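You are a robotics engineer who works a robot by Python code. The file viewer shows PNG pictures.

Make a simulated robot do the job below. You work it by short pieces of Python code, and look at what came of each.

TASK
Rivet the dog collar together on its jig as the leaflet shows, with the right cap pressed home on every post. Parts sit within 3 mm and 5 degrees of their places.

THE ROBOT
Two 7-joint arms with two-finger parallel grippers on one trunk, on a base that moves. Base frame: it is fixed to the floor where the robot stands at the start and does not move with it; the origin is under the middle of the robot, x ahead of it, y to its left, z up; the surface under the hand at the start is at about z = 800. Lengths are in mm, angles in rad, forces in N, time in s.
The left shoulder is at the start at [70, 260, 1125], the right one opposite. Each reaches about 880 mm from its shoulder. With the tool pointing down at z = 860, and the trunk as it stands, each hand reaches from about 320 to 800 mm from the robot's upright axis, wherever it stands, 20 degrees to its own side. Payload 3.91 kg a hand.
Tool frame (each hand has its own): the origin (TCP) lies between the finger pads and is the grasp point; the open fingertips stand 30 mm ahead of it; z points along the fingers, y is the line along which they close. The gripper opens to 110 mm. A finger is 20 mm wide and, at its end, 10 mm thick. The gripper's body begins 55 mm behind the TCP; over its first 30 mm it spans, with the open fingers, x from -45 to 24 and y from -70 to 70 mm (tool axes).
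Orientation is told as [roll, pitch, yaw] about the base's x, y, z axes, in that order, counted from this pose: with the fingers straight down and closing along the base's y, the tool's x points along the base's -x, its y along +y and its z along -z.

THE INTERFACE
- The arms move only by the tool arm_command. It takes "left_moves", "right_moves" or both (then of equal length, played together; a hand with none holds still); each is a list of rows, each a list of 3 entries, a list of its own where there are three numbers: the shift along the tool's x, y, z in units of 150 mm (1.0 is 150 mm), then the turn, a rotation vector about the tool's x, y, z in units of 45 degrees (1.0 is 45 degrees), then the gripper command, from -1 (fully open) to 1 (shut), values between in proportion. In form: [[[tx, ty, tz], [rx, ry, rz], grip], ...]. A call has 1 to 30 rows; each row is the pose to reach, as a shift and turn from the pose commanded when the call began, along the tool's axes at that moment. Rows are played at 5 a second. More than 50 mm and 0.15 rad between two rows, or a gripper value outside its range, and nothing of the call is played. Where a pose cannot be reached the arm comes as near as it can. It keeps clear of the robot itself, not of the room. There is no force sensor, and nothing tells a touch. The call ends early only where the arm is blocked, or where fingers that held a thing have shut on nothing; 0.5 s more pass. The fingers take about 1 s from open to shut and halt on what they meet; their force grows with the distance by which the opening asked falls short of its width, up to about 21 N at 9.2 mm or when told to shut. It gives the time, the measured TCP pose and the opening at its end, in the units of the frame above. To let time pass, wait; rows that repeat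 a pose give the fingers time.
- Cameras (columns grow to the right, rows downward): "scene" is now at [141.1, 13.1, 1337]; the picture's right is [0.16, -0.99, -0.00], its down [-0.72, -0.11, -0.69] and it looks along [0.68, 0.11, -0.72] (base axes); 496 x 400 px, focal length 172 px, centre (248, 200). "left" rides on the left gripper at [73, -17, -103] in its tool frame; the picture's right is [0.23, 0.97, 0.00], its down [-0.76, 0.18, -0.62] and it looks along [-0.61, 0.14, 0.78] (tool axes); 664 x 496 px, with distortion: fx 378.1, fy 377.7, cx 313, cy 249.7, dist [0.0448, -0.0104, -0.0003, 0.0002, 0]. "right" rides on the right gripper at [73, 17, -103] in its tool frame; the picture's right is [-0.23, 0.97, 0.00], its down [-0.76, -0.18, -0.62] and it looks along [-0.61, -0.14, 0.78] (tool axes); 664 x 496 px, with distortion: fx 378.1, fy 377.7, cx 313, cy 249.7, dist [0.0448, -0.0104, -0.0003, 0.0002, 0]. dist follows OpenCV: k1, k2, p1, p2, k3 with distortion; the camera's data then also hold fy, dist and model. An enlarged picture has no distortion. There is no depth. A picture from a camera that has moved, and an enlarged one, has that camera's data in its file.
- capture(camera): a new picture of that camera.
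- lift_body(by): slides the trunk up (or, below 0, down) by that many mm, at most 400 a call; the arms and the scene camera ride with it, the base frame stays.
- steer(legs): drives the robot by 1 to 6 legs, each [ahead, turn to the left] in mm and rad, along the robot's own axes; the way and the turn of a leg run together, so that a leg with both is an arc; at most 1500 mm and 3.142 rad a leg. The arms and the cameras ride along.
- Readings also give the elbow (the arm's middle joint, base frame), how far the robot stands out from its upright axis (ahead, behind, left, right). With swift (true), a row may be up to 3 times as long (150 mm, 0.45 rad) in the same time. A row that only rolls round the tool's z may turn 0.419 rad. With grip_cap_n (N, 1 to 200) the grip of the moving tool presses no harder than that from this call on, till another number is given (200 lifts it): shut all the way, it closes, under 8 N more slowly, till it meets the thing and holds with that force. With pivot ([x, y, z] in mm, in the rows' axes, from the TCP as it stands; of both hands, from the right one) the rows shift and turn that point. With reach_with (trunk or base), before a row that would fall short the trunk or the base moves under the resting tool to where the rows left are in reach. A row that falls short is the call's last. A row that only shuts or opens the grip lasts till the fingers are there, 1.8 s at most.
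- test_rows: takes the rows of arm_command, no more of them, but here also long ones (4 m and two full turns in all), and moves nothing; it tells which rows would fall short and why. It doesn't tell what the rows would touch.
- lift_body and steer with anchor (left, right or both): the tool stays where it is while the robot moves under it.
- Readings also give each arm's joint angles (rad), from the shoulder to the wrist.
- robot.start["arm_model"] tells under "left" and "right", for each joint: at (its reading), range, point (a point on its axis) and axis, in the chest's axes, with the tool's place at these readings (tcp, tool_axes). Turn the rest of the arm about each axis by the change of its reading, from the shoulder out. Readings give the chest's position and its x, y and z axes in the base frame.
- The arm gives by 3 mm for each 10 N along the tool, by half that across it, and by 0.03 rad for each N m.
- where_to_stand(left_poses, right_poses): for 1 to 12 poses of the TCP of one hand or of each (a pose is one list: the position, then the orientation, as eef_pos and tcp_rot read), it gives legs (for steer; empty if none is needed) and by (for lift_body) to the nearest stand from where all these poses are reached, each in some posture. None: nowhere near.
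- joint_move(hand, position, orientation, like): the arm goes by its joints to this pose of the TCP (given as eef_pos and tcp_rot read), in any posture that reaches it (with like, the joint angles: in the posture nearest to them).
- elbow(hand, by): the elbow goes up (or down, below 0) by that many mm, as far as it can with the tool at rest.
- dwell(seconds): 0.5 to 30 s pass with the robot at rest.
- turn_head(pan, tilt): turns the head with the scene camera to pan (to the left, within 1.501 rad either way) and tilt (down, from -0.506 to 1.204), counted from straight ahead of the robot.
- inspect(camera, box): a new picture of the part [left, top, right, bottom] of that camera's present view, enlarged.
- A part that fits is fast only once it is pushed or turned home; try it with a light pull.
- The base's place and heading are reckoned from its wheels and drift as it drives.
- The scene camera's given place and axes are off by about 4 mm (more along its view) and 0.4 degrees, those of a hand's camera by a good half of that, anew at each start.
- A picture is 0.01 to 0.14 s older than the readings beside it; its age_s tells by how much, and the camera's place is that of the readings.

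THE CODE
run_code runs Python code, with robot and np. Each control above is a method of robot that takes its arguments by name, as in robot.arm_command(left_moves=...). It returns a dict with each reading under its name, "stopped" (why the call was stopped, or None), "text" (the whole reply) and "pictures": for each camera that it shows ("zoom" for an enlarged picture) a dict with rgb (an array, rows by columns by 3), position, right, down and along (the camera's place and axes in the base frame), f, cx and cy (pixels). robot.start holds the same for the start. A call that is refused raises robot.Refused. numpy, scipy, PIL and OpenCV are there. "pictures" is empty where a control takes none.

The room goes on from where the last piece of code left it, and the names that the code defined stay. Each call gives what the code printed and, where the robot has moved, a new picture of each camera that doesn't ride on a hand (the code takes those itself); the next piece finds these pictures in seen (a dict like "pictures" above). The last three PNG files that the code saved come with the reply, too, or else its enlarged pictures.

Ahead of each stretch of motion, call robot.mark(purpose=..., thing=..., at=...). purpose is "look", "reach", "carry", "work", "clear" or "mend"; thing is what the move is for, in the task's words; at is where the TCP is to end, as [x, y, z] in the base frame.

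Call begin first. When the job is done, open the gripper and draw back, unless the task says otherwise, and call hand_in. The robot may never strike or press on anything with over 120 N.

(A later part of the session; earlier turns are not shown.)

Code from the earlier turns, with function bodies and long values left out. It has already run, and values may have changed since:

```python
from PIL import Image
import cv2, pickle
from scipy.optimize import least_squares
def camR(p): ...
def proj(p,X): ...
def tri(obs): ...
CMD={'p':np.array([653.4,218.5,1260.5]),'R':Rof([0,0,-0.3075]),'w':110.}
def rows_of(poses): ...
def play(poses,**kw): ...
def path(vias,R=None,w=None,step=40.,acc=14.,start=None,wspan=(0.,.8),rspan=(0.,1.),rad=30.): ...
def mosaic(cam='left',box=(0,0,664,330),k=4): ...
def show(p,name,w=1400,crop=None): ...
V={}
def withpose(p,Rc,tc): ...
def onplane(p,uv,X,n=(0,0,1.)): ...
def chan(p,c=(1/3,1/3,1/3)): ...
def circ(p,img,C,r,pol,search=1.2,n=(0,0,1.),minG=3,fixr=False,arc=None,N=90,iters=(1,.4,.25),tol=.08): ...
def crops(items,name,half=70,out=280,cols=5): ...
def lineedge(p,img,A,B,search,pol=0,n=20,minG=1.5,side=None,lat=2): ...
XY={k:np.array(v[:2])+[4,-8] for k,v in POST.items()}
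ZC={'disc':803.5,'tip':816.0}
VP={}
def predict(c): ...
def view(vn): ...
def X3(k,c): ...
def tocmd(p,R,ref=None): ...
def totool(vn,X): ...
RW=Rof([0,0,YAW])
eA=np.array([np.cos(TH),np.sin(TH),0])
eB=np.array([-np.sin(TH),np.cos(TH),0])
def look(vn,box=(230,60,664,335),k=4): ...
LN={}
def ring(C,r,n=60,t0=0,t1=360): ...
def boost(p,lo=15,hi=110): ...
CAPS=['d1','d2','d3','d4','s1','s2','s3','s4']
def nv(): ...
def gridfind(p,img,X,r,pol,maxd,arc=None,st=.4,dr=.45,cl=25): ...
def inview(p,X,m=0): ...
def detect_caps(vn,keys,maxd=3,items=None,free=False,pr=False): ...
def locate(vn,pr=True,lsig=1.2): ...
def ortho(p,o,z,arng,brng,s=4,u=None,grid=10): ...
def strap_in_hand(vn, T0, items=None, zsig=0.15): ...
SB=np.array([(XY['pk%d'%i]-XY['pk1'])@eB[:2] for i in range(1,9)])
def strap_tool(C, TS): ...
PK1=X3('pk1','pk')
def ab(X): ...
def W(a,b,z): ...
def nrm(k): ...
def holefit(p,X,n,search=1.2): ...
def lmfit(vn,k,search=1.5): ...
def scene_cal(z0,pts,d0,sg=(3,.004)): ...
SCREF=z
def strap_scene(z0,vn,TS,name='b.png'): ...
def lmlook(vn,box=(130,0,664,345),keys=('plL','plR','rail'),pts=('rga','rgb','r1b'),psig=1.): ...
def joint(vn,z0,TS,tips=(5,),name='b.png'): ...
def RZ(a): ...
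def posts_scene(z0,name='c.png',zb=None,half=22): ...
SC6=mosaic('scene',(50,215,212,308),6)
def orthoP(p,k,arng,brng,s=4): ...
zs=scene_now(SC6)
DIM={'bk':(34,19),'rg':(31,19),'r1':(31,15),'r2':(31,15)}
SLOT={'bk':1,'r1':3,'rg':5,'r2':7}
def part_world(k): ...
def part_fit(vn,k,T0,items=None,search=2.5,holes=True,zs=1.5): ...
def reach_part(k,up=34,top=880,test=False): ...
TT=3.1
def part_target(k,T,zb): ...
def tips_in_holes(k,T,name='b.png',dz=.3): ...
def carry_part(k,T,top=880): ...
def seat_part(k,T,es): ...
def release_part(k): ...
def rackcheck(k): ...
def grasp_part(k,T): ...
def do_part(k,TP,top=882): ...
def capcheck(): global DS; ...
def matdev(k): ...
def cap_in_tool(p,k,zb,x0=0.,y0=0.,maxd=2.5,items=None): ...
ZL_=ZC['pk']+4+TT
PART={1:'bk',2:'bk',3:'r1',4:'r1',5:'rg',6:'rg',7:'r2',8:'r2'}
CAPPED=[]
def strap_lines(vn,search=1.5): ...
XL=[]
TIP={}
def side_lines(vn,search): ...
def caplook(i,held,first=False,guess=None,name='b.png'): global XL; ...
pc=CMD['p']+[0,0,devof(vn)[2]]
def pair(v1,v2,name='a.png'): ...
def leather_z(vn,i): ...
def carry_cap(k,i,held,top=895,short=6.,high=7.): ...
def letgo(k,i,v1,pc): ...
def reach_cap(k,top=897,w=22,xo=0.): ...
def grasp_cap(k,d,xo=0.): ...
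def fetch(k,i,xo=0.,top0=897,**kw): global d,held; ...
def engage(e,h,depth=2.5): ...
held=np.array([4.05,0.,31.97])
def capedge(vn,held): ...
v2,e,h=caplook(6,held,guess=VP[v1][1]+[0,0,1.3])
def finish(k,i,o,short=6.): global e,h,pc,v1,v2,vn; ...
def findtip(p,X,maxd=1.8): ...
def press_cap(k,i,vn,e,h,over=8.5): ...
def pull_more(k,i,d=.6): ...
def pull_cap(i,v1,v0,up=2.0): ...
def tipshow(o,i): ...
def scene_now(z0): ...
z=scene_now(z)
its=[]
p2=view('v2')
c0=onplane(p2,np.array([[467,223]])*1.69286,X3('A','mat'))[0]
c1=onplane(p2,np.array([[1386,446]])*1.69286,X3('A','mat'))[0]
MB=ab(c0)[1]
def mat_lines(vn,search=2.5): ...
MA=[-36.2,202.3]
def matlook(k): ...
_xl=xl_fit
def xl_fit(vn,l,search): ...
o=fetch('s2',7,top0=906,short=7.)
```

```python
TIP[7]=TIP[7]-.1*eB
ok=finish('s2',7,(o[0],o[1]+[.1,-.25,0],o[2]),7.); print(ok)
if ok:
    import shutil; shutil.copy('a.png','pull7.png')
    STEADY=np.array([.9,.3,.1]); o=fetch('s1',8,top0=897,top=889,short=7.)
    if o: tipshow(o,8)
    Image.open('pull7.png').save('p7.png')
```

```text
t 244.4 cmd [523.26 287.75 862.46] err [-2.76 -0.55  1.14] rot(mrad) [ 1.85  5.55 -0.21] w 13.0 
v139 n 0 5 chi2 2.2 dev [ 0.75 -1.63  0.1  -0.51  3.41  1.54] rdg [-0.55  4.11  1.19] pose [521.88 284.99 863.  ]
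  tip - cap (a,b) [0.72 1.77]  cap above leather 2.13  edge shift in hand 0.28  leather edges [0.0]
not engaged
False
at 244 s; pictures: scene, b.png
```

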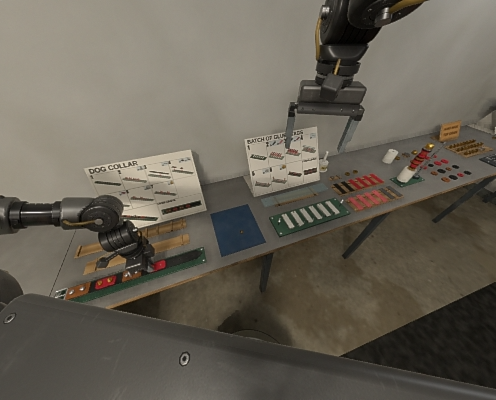

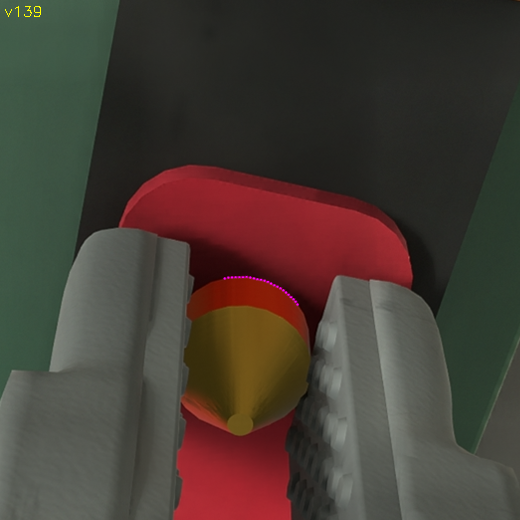

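```python
items=[]
for v in ('v138','v139'):
    p=view(v); o_=[]
    for A,B,ch,pol,sd in ((W(92,-198.7,812.8),W(120,-198.7,812.8),(1,0,0),-1,-eB),(W(-12,-216.5,ZL_),W(12,-216.5,ZL_),(1,0,0),-1,-eB),(XL[0]['A'],XL[0]['B'],(1,0,0),-1,eB)):
        E=lineedge(p,chan(p,ch),A,B,2.5 if sd is not eB else .4,pol,side=sd,minG=.8); o_.append(ab(onplane(p,E,A))[:,1].mean() if len(E) else None)
    print(v,o_); items.append((p,proj(p,(A+B)/2)[0],E,v))
crops(items,'a.png',90,400)
```

```text
v138 [np.float64(-199.7246599016065), np.float64(-216.73506417879418), np.float64(-239.35034911315057)]
v139 [np.float64(-200.64618434420552), np.float64(-218.00735507722825), np.float64(-239.34568025674753)]
at 244 s; pictures: a.png
```

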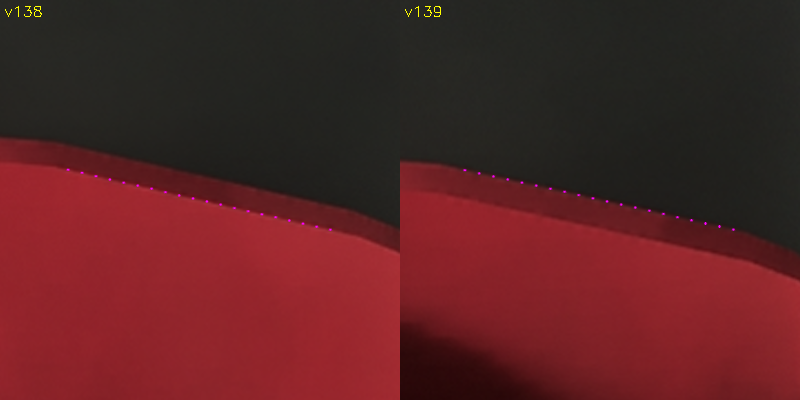

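```python
XL=[dict(A=W(-12,-216.73,ZL_),B=W(12,-216.73,ZL_),ch=(1,0,0),pol=-1,sd=-eB,static=True,x=True)]
vn,e,h=caplook(7,held)
def finish2(k,i):
    global v1,v2,pc
    v1,hc=press_cap(k,i,vn,e,h,9.5)
    if hc>.2: print('not down'); return False
    v2,pc,dh,dl=pull_cap(i,v1,vn)
    if not(dh>.9 and dl>max(.45,dh-.8)): print('pull unclear'); return False
    letgo(k,i,v1,pc); CAPPED.append(i); return True
if np.linalg.norm(e[:2])<1.1: print(finish2('s2',7))
```

```text
v140 n 0 5 chi2 1.1 dev [ 0.49 -0.38  0.09 -0.47  3.31  1.49] rdg [-0.55  4.11  1.19] pose [521.62 286.24 862.98]
  tip - cap (a,b) [0.72 0.49]  cap above leather 2.12  edge shift in hand 0.29  leather edges []
t 245.7 cmd [523.69 288.54 850.85] err [-2.39 -0.74  8.45] rot(mrad) [ 2.64  1.63 -2.21] w 13.1 
v141 n 0 5 chi2 2.7 dev [ 0.66 -0.75  8.14  0.4  -1.11 -1.69] rdg [ 0.5  -0.78 -2.26] pose [522.2  286.68 859.42]
  tip - cap (a,b) [-0.07  0.18]  cap above leather -1.44  edge shift in hand -0.41  leather edges []
PRESSED: force 27 N, cap above leather -0.05
t 246.8 cmd [523.75 288.25 860.9 ] err [-2.25  0.45  0.3 ] rot(mrad) [ 0.87  5.35 -2.22] w 13.0 
v142 n 0 5 chi2 1.7 dev [ 1.22  0.19 -0.49 -1.12  3.43  0.63] rdg [-0.98  4.16 -0.31] pose [522.84 287.31 860.84]
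  tip - cap (a,b) [-0.67 -0.3 ]  cap above leather -0.02  edge shift in hand -0.36  leather edges []
PULL: hand up 1.42, leather up 0.98
t 247.3 cmd [523.75 288.25 858.3 ] err [-0.95  0.05  0.9 ] rot(mrad) [ 0.87  5.35 -2.22] w 13.0 
t 247.8 cmd [523.75 288.25 858.3 ] err [-1.35  0.45  0.7 ] rot(mrad) [-1.08 -0.14 -0.21] w 22.0 
v143 n 0 5 chi2 1.2 dev [ 1.06  0.06  0.78 -1.71 -1.33  0.28] rdg [-2.01 -1.04  0.04] pose [522.67 287.18 859.51]
  tip - cap (a,b) [-0.63 -0.15]  cap above leather -1.35  edge shift in hand -0.89  leather edges []
DOWN: leather 0.02 against pressed
True
at 248 s; pictures: scene, a.png, b.png, c.png
```

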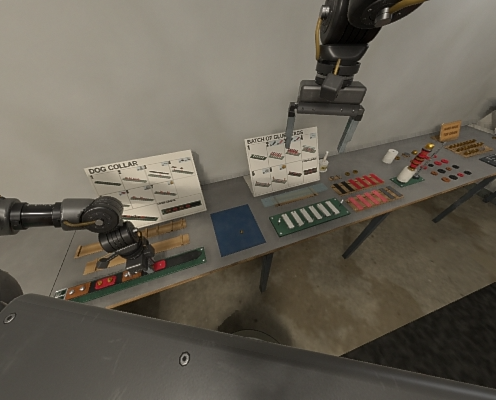

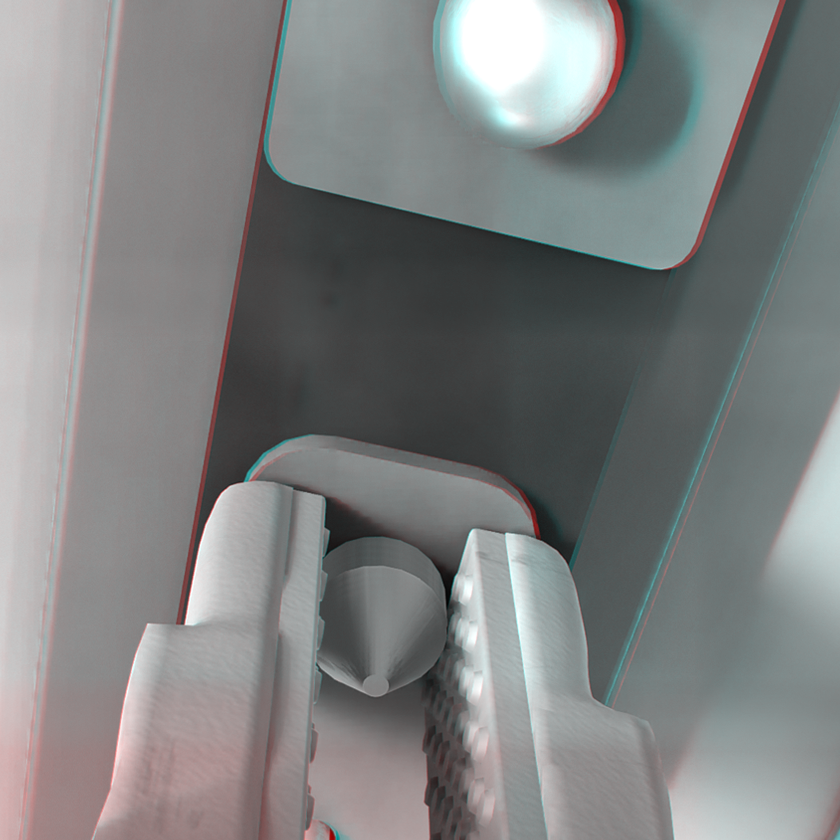

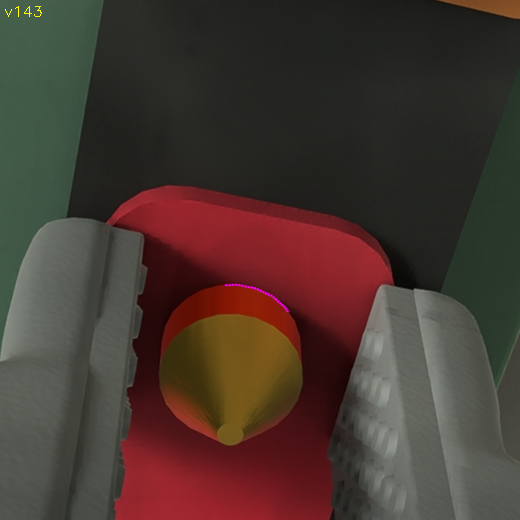

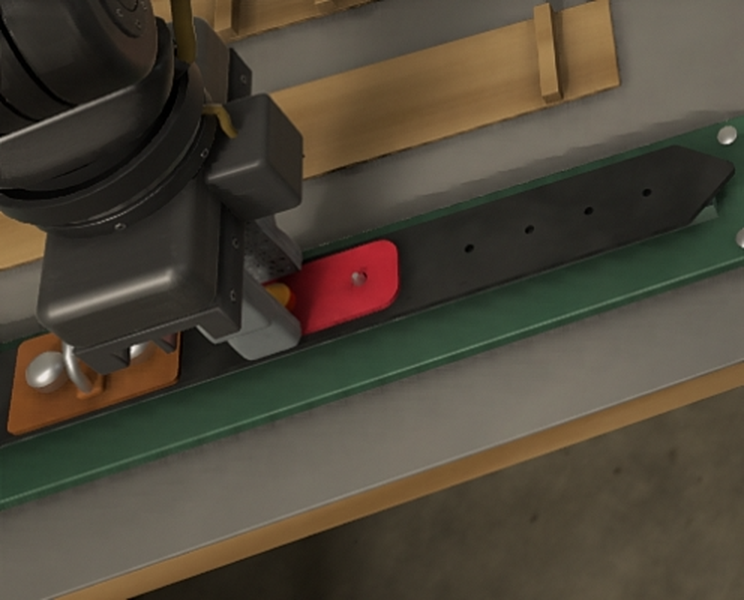

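```python
STEADY=np.array([.9,.1,.1]); ZCAP=31.9
o=fetch('s1',8,top0=897,top=890,short=7.)
if o: tipshow(o,8)
```

```text
{'s1': array([-1.2,  0.2])}
t 251.5 cmd [644.16 -67.32 836.02] err [-1.56  0.32  1.48] rot(mrad) [-1.08 -0.14 -0.21] w 22.0 
cap: shoulder [ 0.19 -0.08 26.55] 1.0 score 25 bottom [ 0.44 -0.17 31.9 ] 0.98 tip [ 0.21 -0.1  16.47]
v145 n 0 2 chi2 1.2 dev [ 0.1   0.02  0.8  -0.86 -2.52 -0.17] rdg [-1.42 -2.62 -0.48] pose [641.79 -68.48 836.49]
bottom z 32.06764837613967 shift [0 0 0]
t 252.2 cmd [644.16 -67.32 836.02] err [-2.06 -1.38  0.38] rot(mrad) [-1.28  0.84 -0.21] w 12.8 
v146 n 0 2 chi2 2.3 dev [ 0.67  0.13  1.17 -1.41 -1.19  0.26] rdg [-2.22 -0.72  0.05] pose [642.37 -68.37 836.85]
cap: shoulder [ 0.39  0.05 27.08] 0.72 score 18 bottom [ 0.8   0.03 32.43] 0.96 tip [ 0.35  0.02 17.  ]
t 255.3 cmd [531.23 248.84 872.79] err [-1.83 -0.34 -0.09] rot(mrad) [-1.28  0.84 -0.21] w 12.8 
v147 n 1 4 chi2 3.2 dev [ 1.07  0.12  0.11 -1.41 -1.31  0.63] rdg [-2.01 -0.37  0.21] pose [530.15 247.8  873.26]
tip [ -0.25   0.02 833.81] 0.94
anchors [(True, [106.0, -368.76]), (False, [14.83, -262.32]), (False, [0.0, -239.43])]
  tip - cap (a,b) [-0.41  7.09]  cap above leather 11.39  edge shift in hand 0.28  leather edges [0.0, 0.0]
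at 255 s; pictures: scene, b.png, a.png, t.png
```

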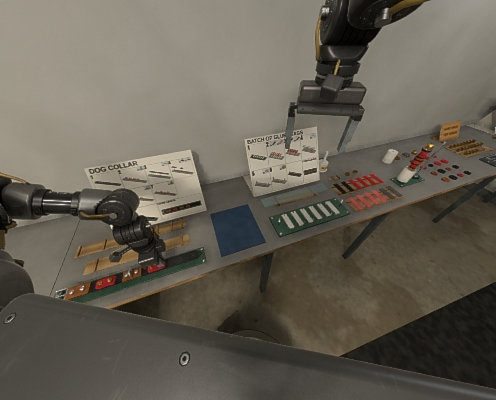

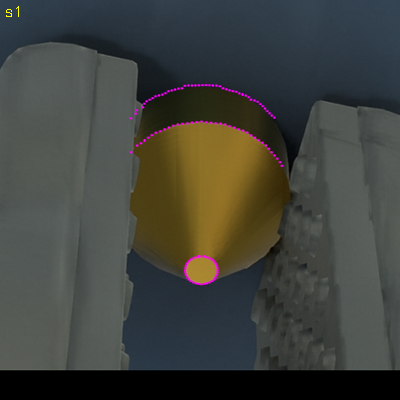

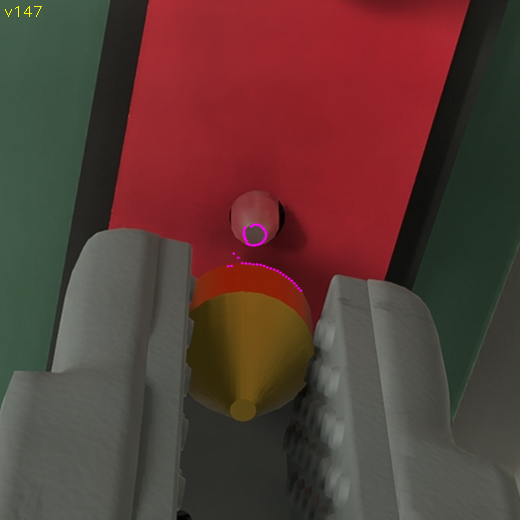

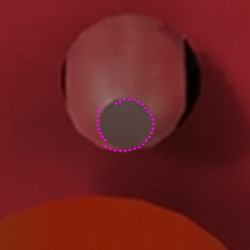

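```python
def xl_fit(vn,l,search):
    p=view(vn); a=p['rgb'].astype(np.float32); im=100*a[...,0]/(a[...,0]+a[...,1]+10) if l['ch'] is None else chan(p,l['ch'])
    return lineedge(p,im,l['A'],l['B'],search,l['pol'],side=l['sd'],minG=.8),l['A'],l['B']
l=dict(A=W(-6,-239.4,ZL_-TT),B=W(6,-239.4,ZL_-TT),ch=None,pol=-1,sd=eB,static=True,x=True)
E,A,B=xl_fit(o[0],l,1.5); bb=ab(onplane(view(o[0]),E,A))[:,1].mean(); print(bb); l['A'],l['B']=W(-6,bb,ZL_-TT),W(6,bb,ZL_-TT); XL=[l]
print(finish('s1',8,o,7.))
```

```text
-239.40248298747525
t 256.6 cmd [529.4  255.8  863.27] err [-1.6  -1.3   0.53] rot(mrad) [-1.28  0.84 -0.21] w 12.8 
v148 n 0 5 chi2 2.0 dev [ 1.39 -0.14  0.4  -2.72 -0.57 -0.6 ] rdg [-3.07  0.12 -0.71] pose [528.63 254.52 864.04]
  tip - cap (a,b) [-0.22  0.24]  cap above leather 2.18  edge shift in hand 0.30  leather edges []
t 257.7 cmd [529.13 256.25 851.59] err [-1.83 -1.25  7.51] rot(mrad) [-0.28 -4.06  0.8 ] w 12.7 
v149 n 0 5 chi2 3.2 dev [ 1.2  -0.96  7.5  -1.2  -5.25  1.22] rdg [-1.33 -5.11  0.91] pose [528.16 254.17 859.46]
  tip - cap (a,b) [0.16 0.47]  cap above leather -2.40  edge shift in hand -0.53  leather edges []
PRESSED: force 25 N, cap above leather -0.75
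t 258.8 cmd [529.19 255.95 860.84] err [-1.59 -0.85 -0.84] rot(mrad) [0.68 1.24 0.79] w 12.8 
v150 n 0 5 chi2 1.4 dev [ 1.03 -0.28 -0.24 -1.24 -0.6   0.67] rdg [-1.2   0.24  0.58] pose [528.06 254.54 860.97]
  tip - cap (a,b) [0.33 0.06]  cap above leather -0.89  edge shift in hand -0.49  leather edges []
PULL: hand up 1.51, leather up 1.04
t 259.3 cmd [529.19 255.95 858.24] err [-1.49 -0.65  1.56] rot(mrad) [0.68 1.24 0.79] w 12.8 
t 260.0 cmd [529.19 255.95 858.24] err [-1.39 -0.55  1.36] rot(mrad) [0.68 1.24 0.79] w 21.5 
v151 n 0 5 chi2 1.4 dev [ 1.43 -0.39  0.82 -1.19 -0.14  0.86] rdg [-1.37 -0.25  1.19] pose [528.45 254.44 859.43]
  tip - cap (a,b) [-0.02  0.23]  cap above leather -2.43  edge shift in hand -0.83  leather edges []
DOWN: leather -0.12 against pressed
True
at 260 s; pictures: scene, a.png, b.png, c.png
```

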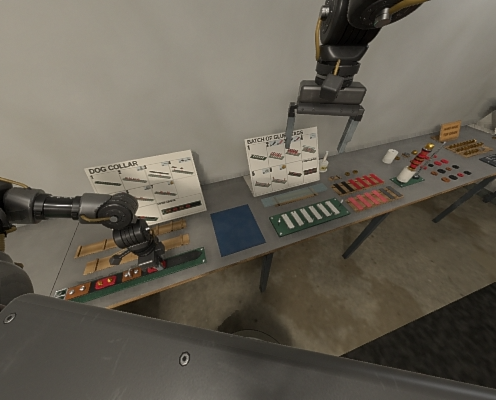

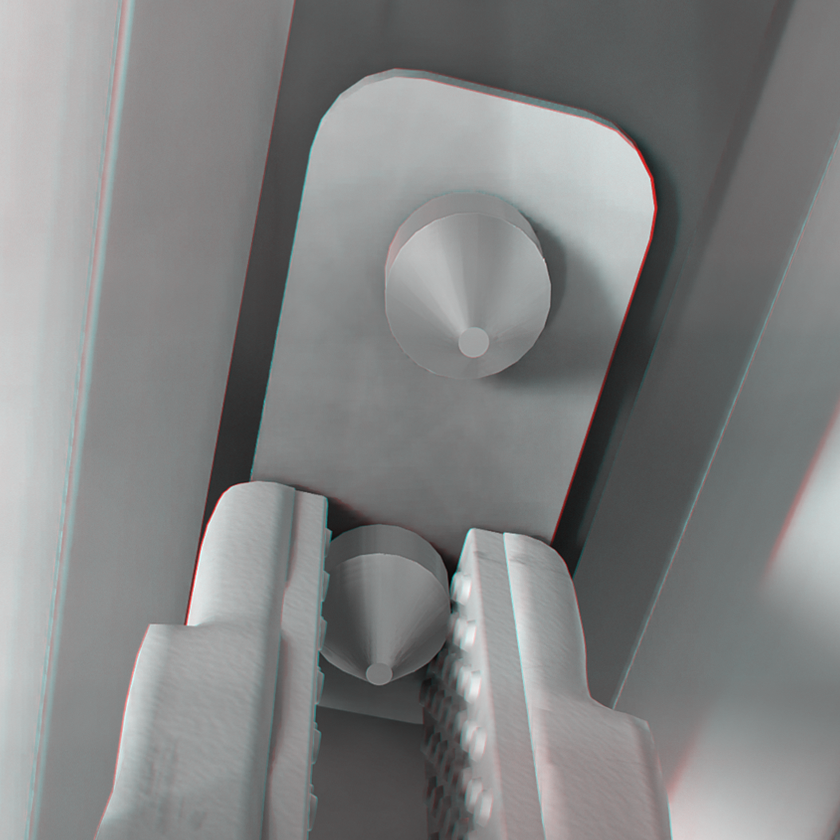

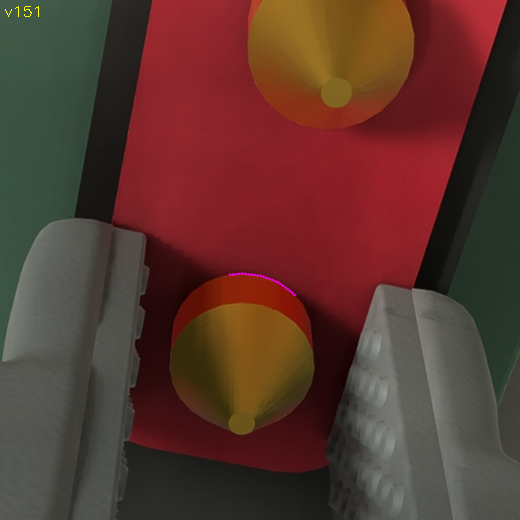

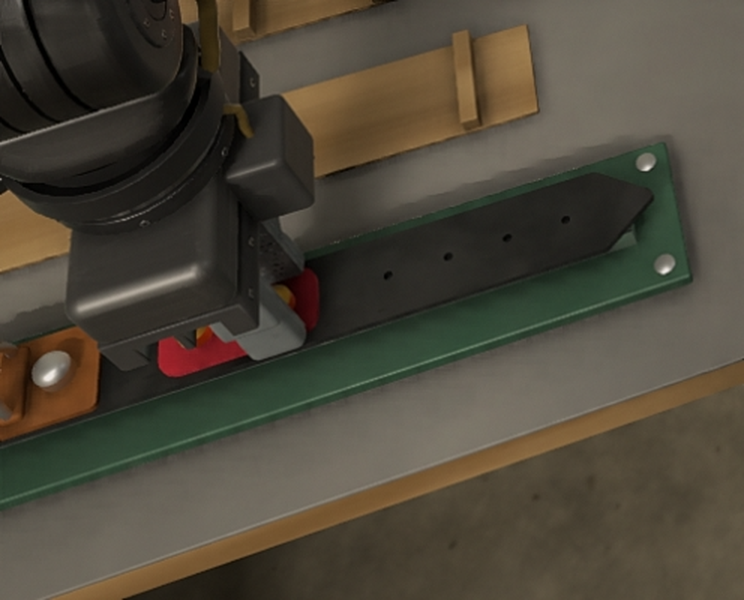

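```python
X=W(25,-15,1120); robot.mark(purpose='clear',thing='dog collar',at=X.round().tolist()); p,R=tocmd(X,RW)
P=path([CMD['p']+[0,0,75],p],R,110,step=44,acc=12,rad=35,wspan=(.12,.7))
t=robot.test_rows(left_moves=rows_of(P))['text']; print(t)
if 'every row' in t:
    r=play(P); print(r['text'])
    look('end',(200,0,540,345),5); show(V['end'],'a.png',1100)
    SCE=mosaic('scene',(50,215,212,308),6); show(boost(SCE,0,190),'b.png',1500)
```

```text
left hand would fall short: row 7, 8, 9, 10, 11, 12, 13 (row 7: joint 3, 5 at its end (1 is at the shoulder); short by 29.0 mm and 0.0 rad; another posture of the arm reaches the last pose; with reach_with the robot looks for a place from which the rows are in reach)
at 260 s; pictures: scene
```

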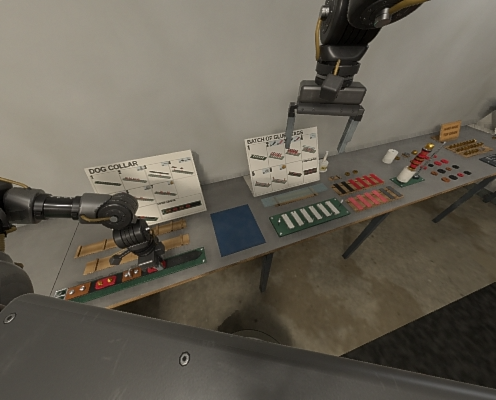

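```python
for c in ((110,-30,1100),(140,-30,1100),(170,-30,1100),(140,-30,1060),(170,-40,1060),(140,-60,1030),(150,-200,1080)):
    X=W(*c); p,R=tocmd(X,RW); P=path([CMD['p']+[0,0,65],p],R,110,step=44,acc=12,rad=32,wspan=(.12,.7))
    t=robot.test_rows(left_moves=rows_of(P))['text']; print(c,t[:110])
    if 'every row' in t: break
if 'every row' in t:
    robot.mark(purpose='clear',thing='dog collar',at=X.round().tolist())
    r=play(P); print(r['left_joint angles'])
    look('end',(0,0,420,345),5); show(V['end'],'a.png',1100)
    SCE=mosaic('scene',(50,215,212,308),6); show(boost(SCE,0,190),'b.png',1500)
```

```text
(110, -30, 1100) left hand would fall short: row 8, 9, 10, 11, 12, 13 (row 8: joint 3, 5 at its end (1 is at the shoulder); sho
(140, -30, 1100) left hand would fall short: row 8, 9, 10, 11, 12, 13 (row 8: joint 3, 5 at its end (1 is at the shoulder); sho
(170, -30, 1100) left hand would fall short: row 8, 9, 10, 11, 12, 13 (row 8: joint 3, 5 at its end (1 is at the shoulder); sho
(140, -30, 1060) left hand would fall short: row 8, 9, 10, 11, 12, 13 (row 8: joint 3, 5 at its end (1 is at the shoulder); sho
(170, -40, 1060) left hand would fall short: row 9, 10, 11, 12, 13 (row 9: joint 3, 5 at its end (1 is at the shoulder); short 
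(140, -60, 1030) left hand would fall short: row 9, 10, 11, 12 (row 9: joint 3, 5 at its end (1 is at the shoulder); short by 2
(150, -200, 1080) every row is in reach
t 262.7 cmd [ 660.32  370.92 1079.63] err [-2.02  0.38  0.27] rot(mrad) [-2.06 -0.34 -4.21] w 109.7 
[2.358, 1.197, -2.346, 1.796, -1.477, 0.246, 1.011]
at 263 s; pictures: scene, a.png, b.png
```

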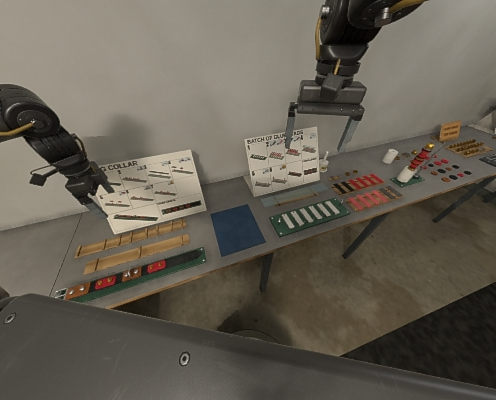

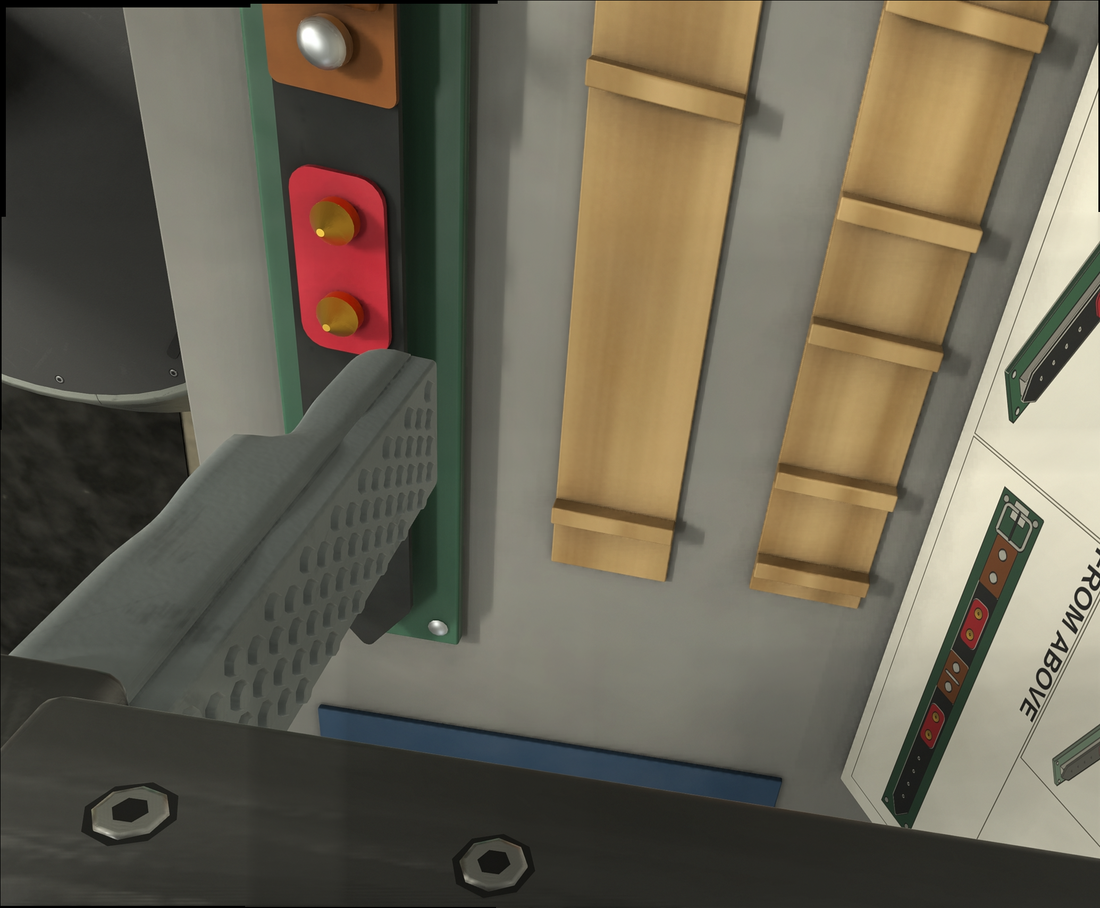

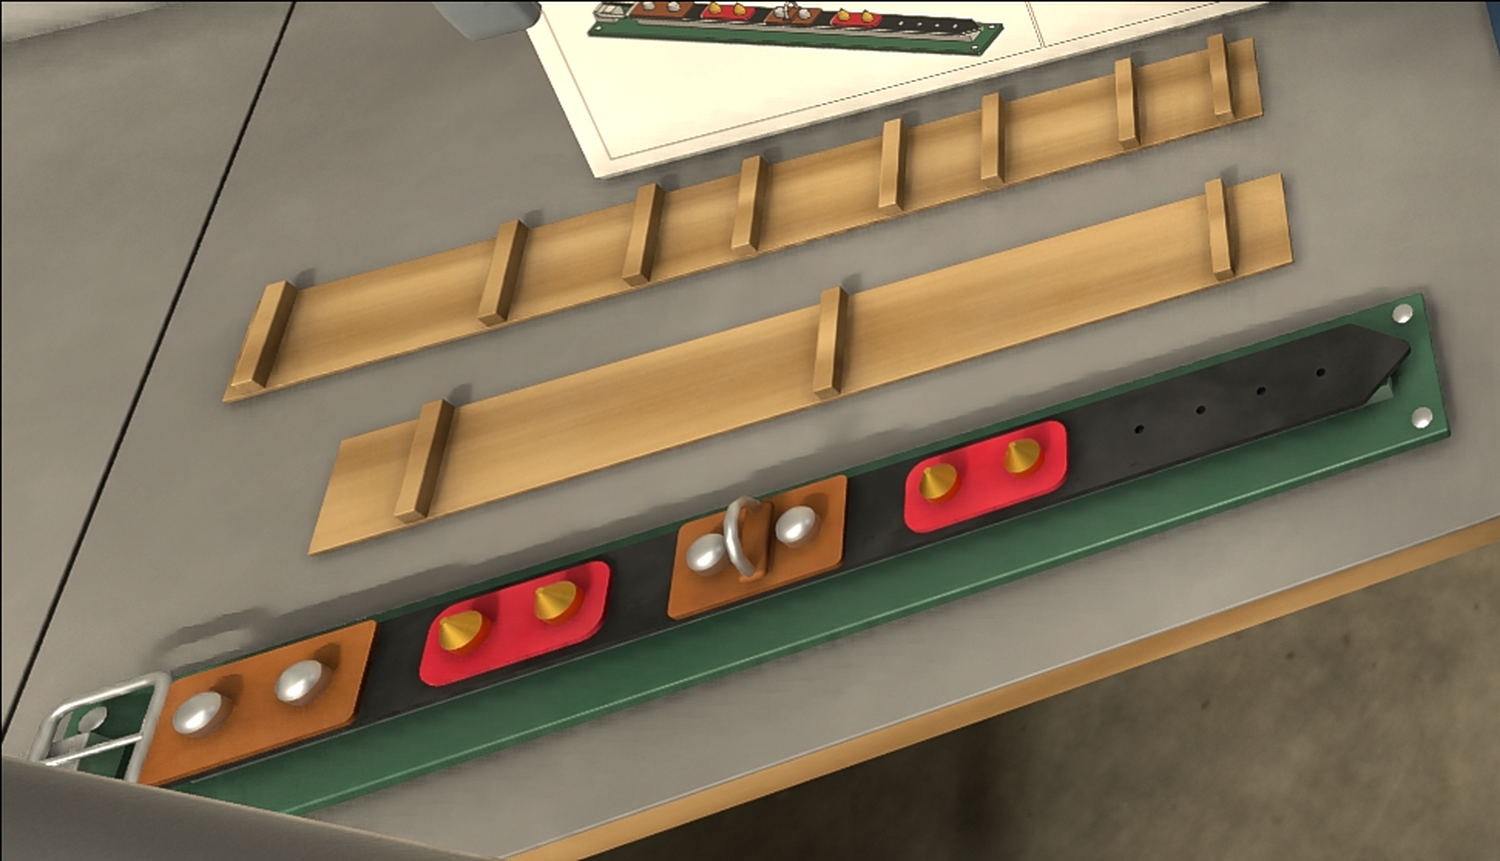

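```python
z=withpose(SCE,camR(zs),zs['position']); ref=withpose(SC6,camR(zs),zs['position']); a=chan(ref); b=chan(z); pts=[]
for X in (W(-26,-440,811),W(26,-440,811),W(124,-365,812),W(124,-195,812),W(165,-215,812),W(165,-388,802),W(73,-390,802),W(215,-215,812),W(73,-36,812)):
    c=proj(ref,X)[0]; T=cv2.getRectSubPix(a,(25,25),tuple(c-.5)); Sg=cv2.getRectSubPix(b,(41,41),tuple(c-.5)); m=cv2.matchTemplate(Sg,T,cv2.TM_CCOEFF_NORMED); y,x=np.unravel_index(m.argmax(),m.shape)
    best=least_squares(lambda d:(lambda P:((P-P.mean())/P.std()-(T-T.mean())/T.std()).ravel().astype(float))(cv2.getRectSubPix(b,(25,25),tuple(c-.5+d-10))),np.array([x+2.,y+2.]),diff_step=.01)
    if best.cost<25: pts.append((X,c+best.x-10))
z=scene_cal(z,pts,np.zeros(6),(2,.002)); its=[]; SO={}
for i in range(1,9):
    X=np.r_[XY['pk%d'%i],ZL_]; sp=PART[i][:2] in('r1','r2'); aa=z['rgb'].astype(np.float32)
    if sp:
        f=circ(z,chan(z,(0,1,0)),X+[0,0,5.35],7.05,-1,1.5,arc=lambda t:np.abs(t)>70,fixr=True,tol=.2); SO[i]=f
    else: f=circ(z,chan(z,(0,0,1)),X+[0,0,5.35],7.05,-1,1.5,arc=lambda t:np.abs(t)>85,fixr=True,tol=.2)
    print('cap',i,'spike' if sp else 'dome',(ab(f['C'])-ab(X))[:2],round(f['q'],2))
    its.append((boost(z,0,190),proj(z,X+[0,0,5])[0],np.vstack([proj(z,ring(X,7.05,20))]+([proj(z,ring(X+[0,0,15.4],1.24,8))] if sp else [])),'p%d'%i))
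crops(its,'a.png',24,300,4)
# spike heights from two hand views at the jig
def stip(vn,i,zz):
    p=view(vn); X=np.r_[XY['pk%d'%i],zz]; im=chan(p,(0,1,0)); C,sc=gridfind(p,im,X-[0,0,10.08],7.05,-1,3.5,lambda t:np.abs(t)>100,st=.25,cl=10); return circ(p,im,C,7.05,-1,.5,arc=lambda t:np.abs(t)>100,fixr=True,N=120,minG=1.)
for i,vn_ in ((7,'v151'),(8,'v151'),(3,'v126')):
    f=stip(vn_,i,ZL_+15.4); X,e_=tri([(view(vn_),*f['uv']),(z,*SO[i]['uv'])]); print('spike',i,'bottom above leather',round(X[2]-5.35-ZL_,2),e_)
im=ortho(z,PK1,ZL_,(-40,40),(-460,70),2.9); s=2.9
def P2(a_,b_): return (int(round((70-b_)*s)),int(round((40-a_)*s)))
for k in DIM:
    c=(SB[SLOT[k]-1]+SB[SLOT[k]])/2; cv2.rectangle(im,P2(DIM[k][1],c+DIM[k][0]),P2(-DIM[k][1],c-DIM[k][0]),(0,255,255),1)
im2=ortho(z,PK1,ZC['pk']+4,(-40,40),(-460,70),2.9); cv2.rectangle(im2,P2(19,17),P2(-19,-443),(0,255,255),1)
for bb in (-330.1,-355.1,-380.1,-405.1):
    f=circ(z,chan(z,(0,.3,.7)),W(0,bb,ZC['pk']+4),2.,1,1.5,fixr=True,tol=.2,minG=.8,N=30); print('strap hole',(ab(f['C'])-[0,bb,0])[:2])
Image.fromarray(np.vstack([im,im2])).save('b.png')
```

```text
scene px [-0.  -0.  -0.1 -0.1  0.1 -0.  -0.2  0.4  0.2 -0.1  0.  -0.2]
cap 1 dome [0.26 0.5 ] 1.0
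cap 2 dome [0.35 0.36] 1.0
cap 3 spike [0.13 0.15] 1.0
cap 4 spike [0.32 0.14] 1.0
cap 5 dome [0.77 0.34] 0.7
cap 6 dome [0.78 0.31] 1.0
cap 7 spike [0.   0.25] 0.93
cap 8 spike [-0.32  0.17] 1.0
spike 7 bottom above leather 0.16 [0.02, 0.02]
spike 8 bottom above leather 0.26 [0.05, 0.05]
spike 3 bottom above leather 0.02 [0.27, 0.27]
strap hole [0.23 0.64]
strap hole [-0.13  0.82]
strap hole [0.4  0.93]
strap hole [-0.59  0.78]
at 263 s; pictures: a.png, b.png
```

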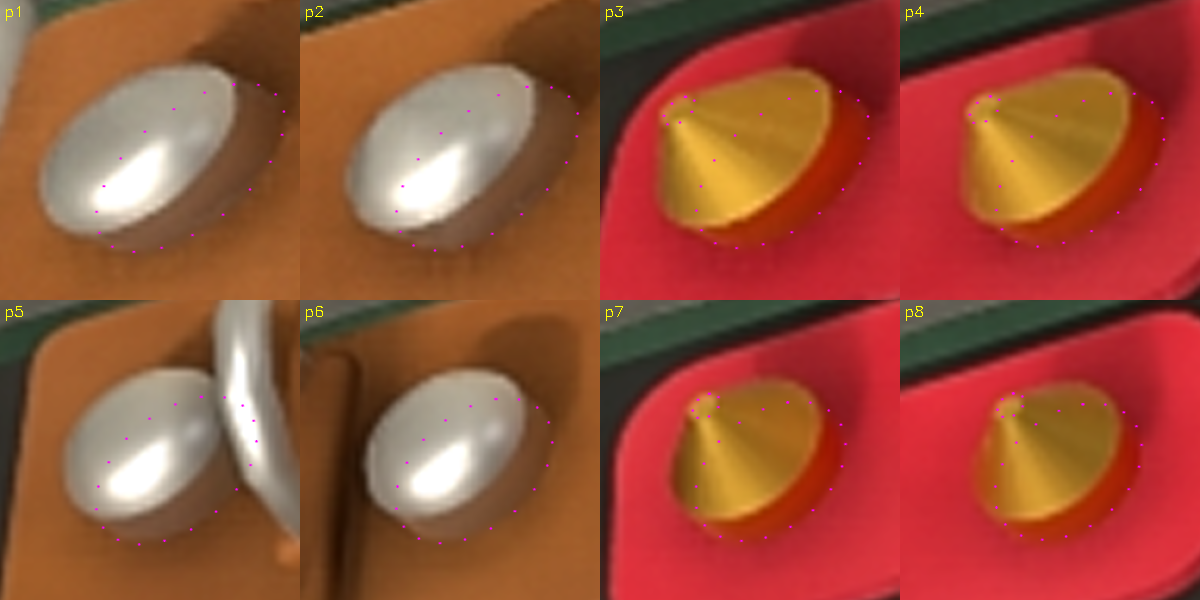

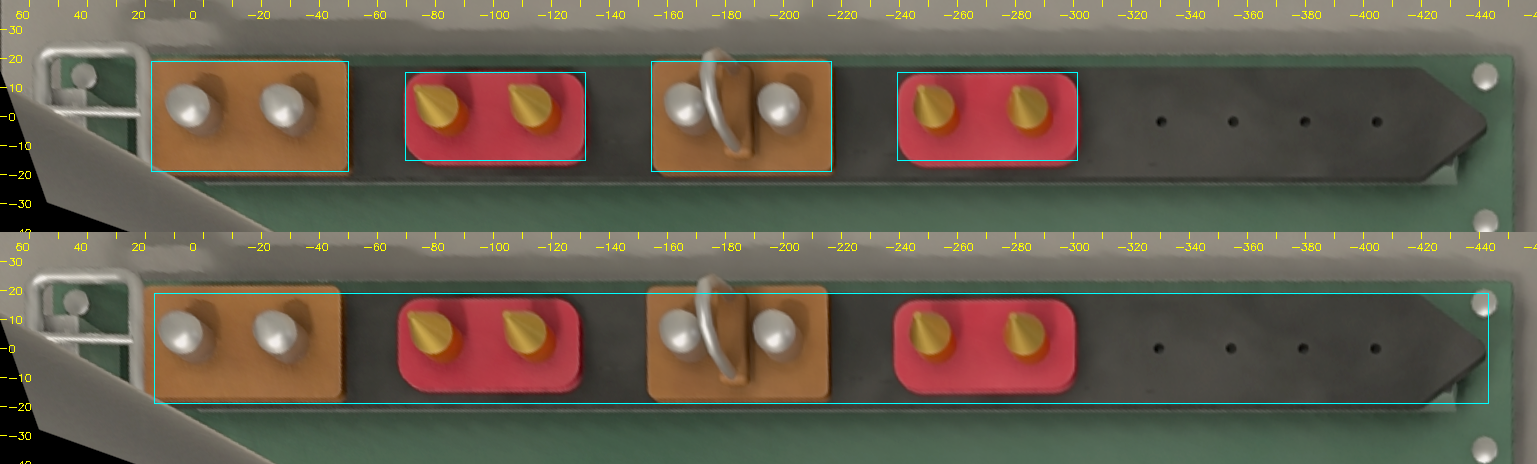

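Request:
hand_in()

```text
Handed in.
```

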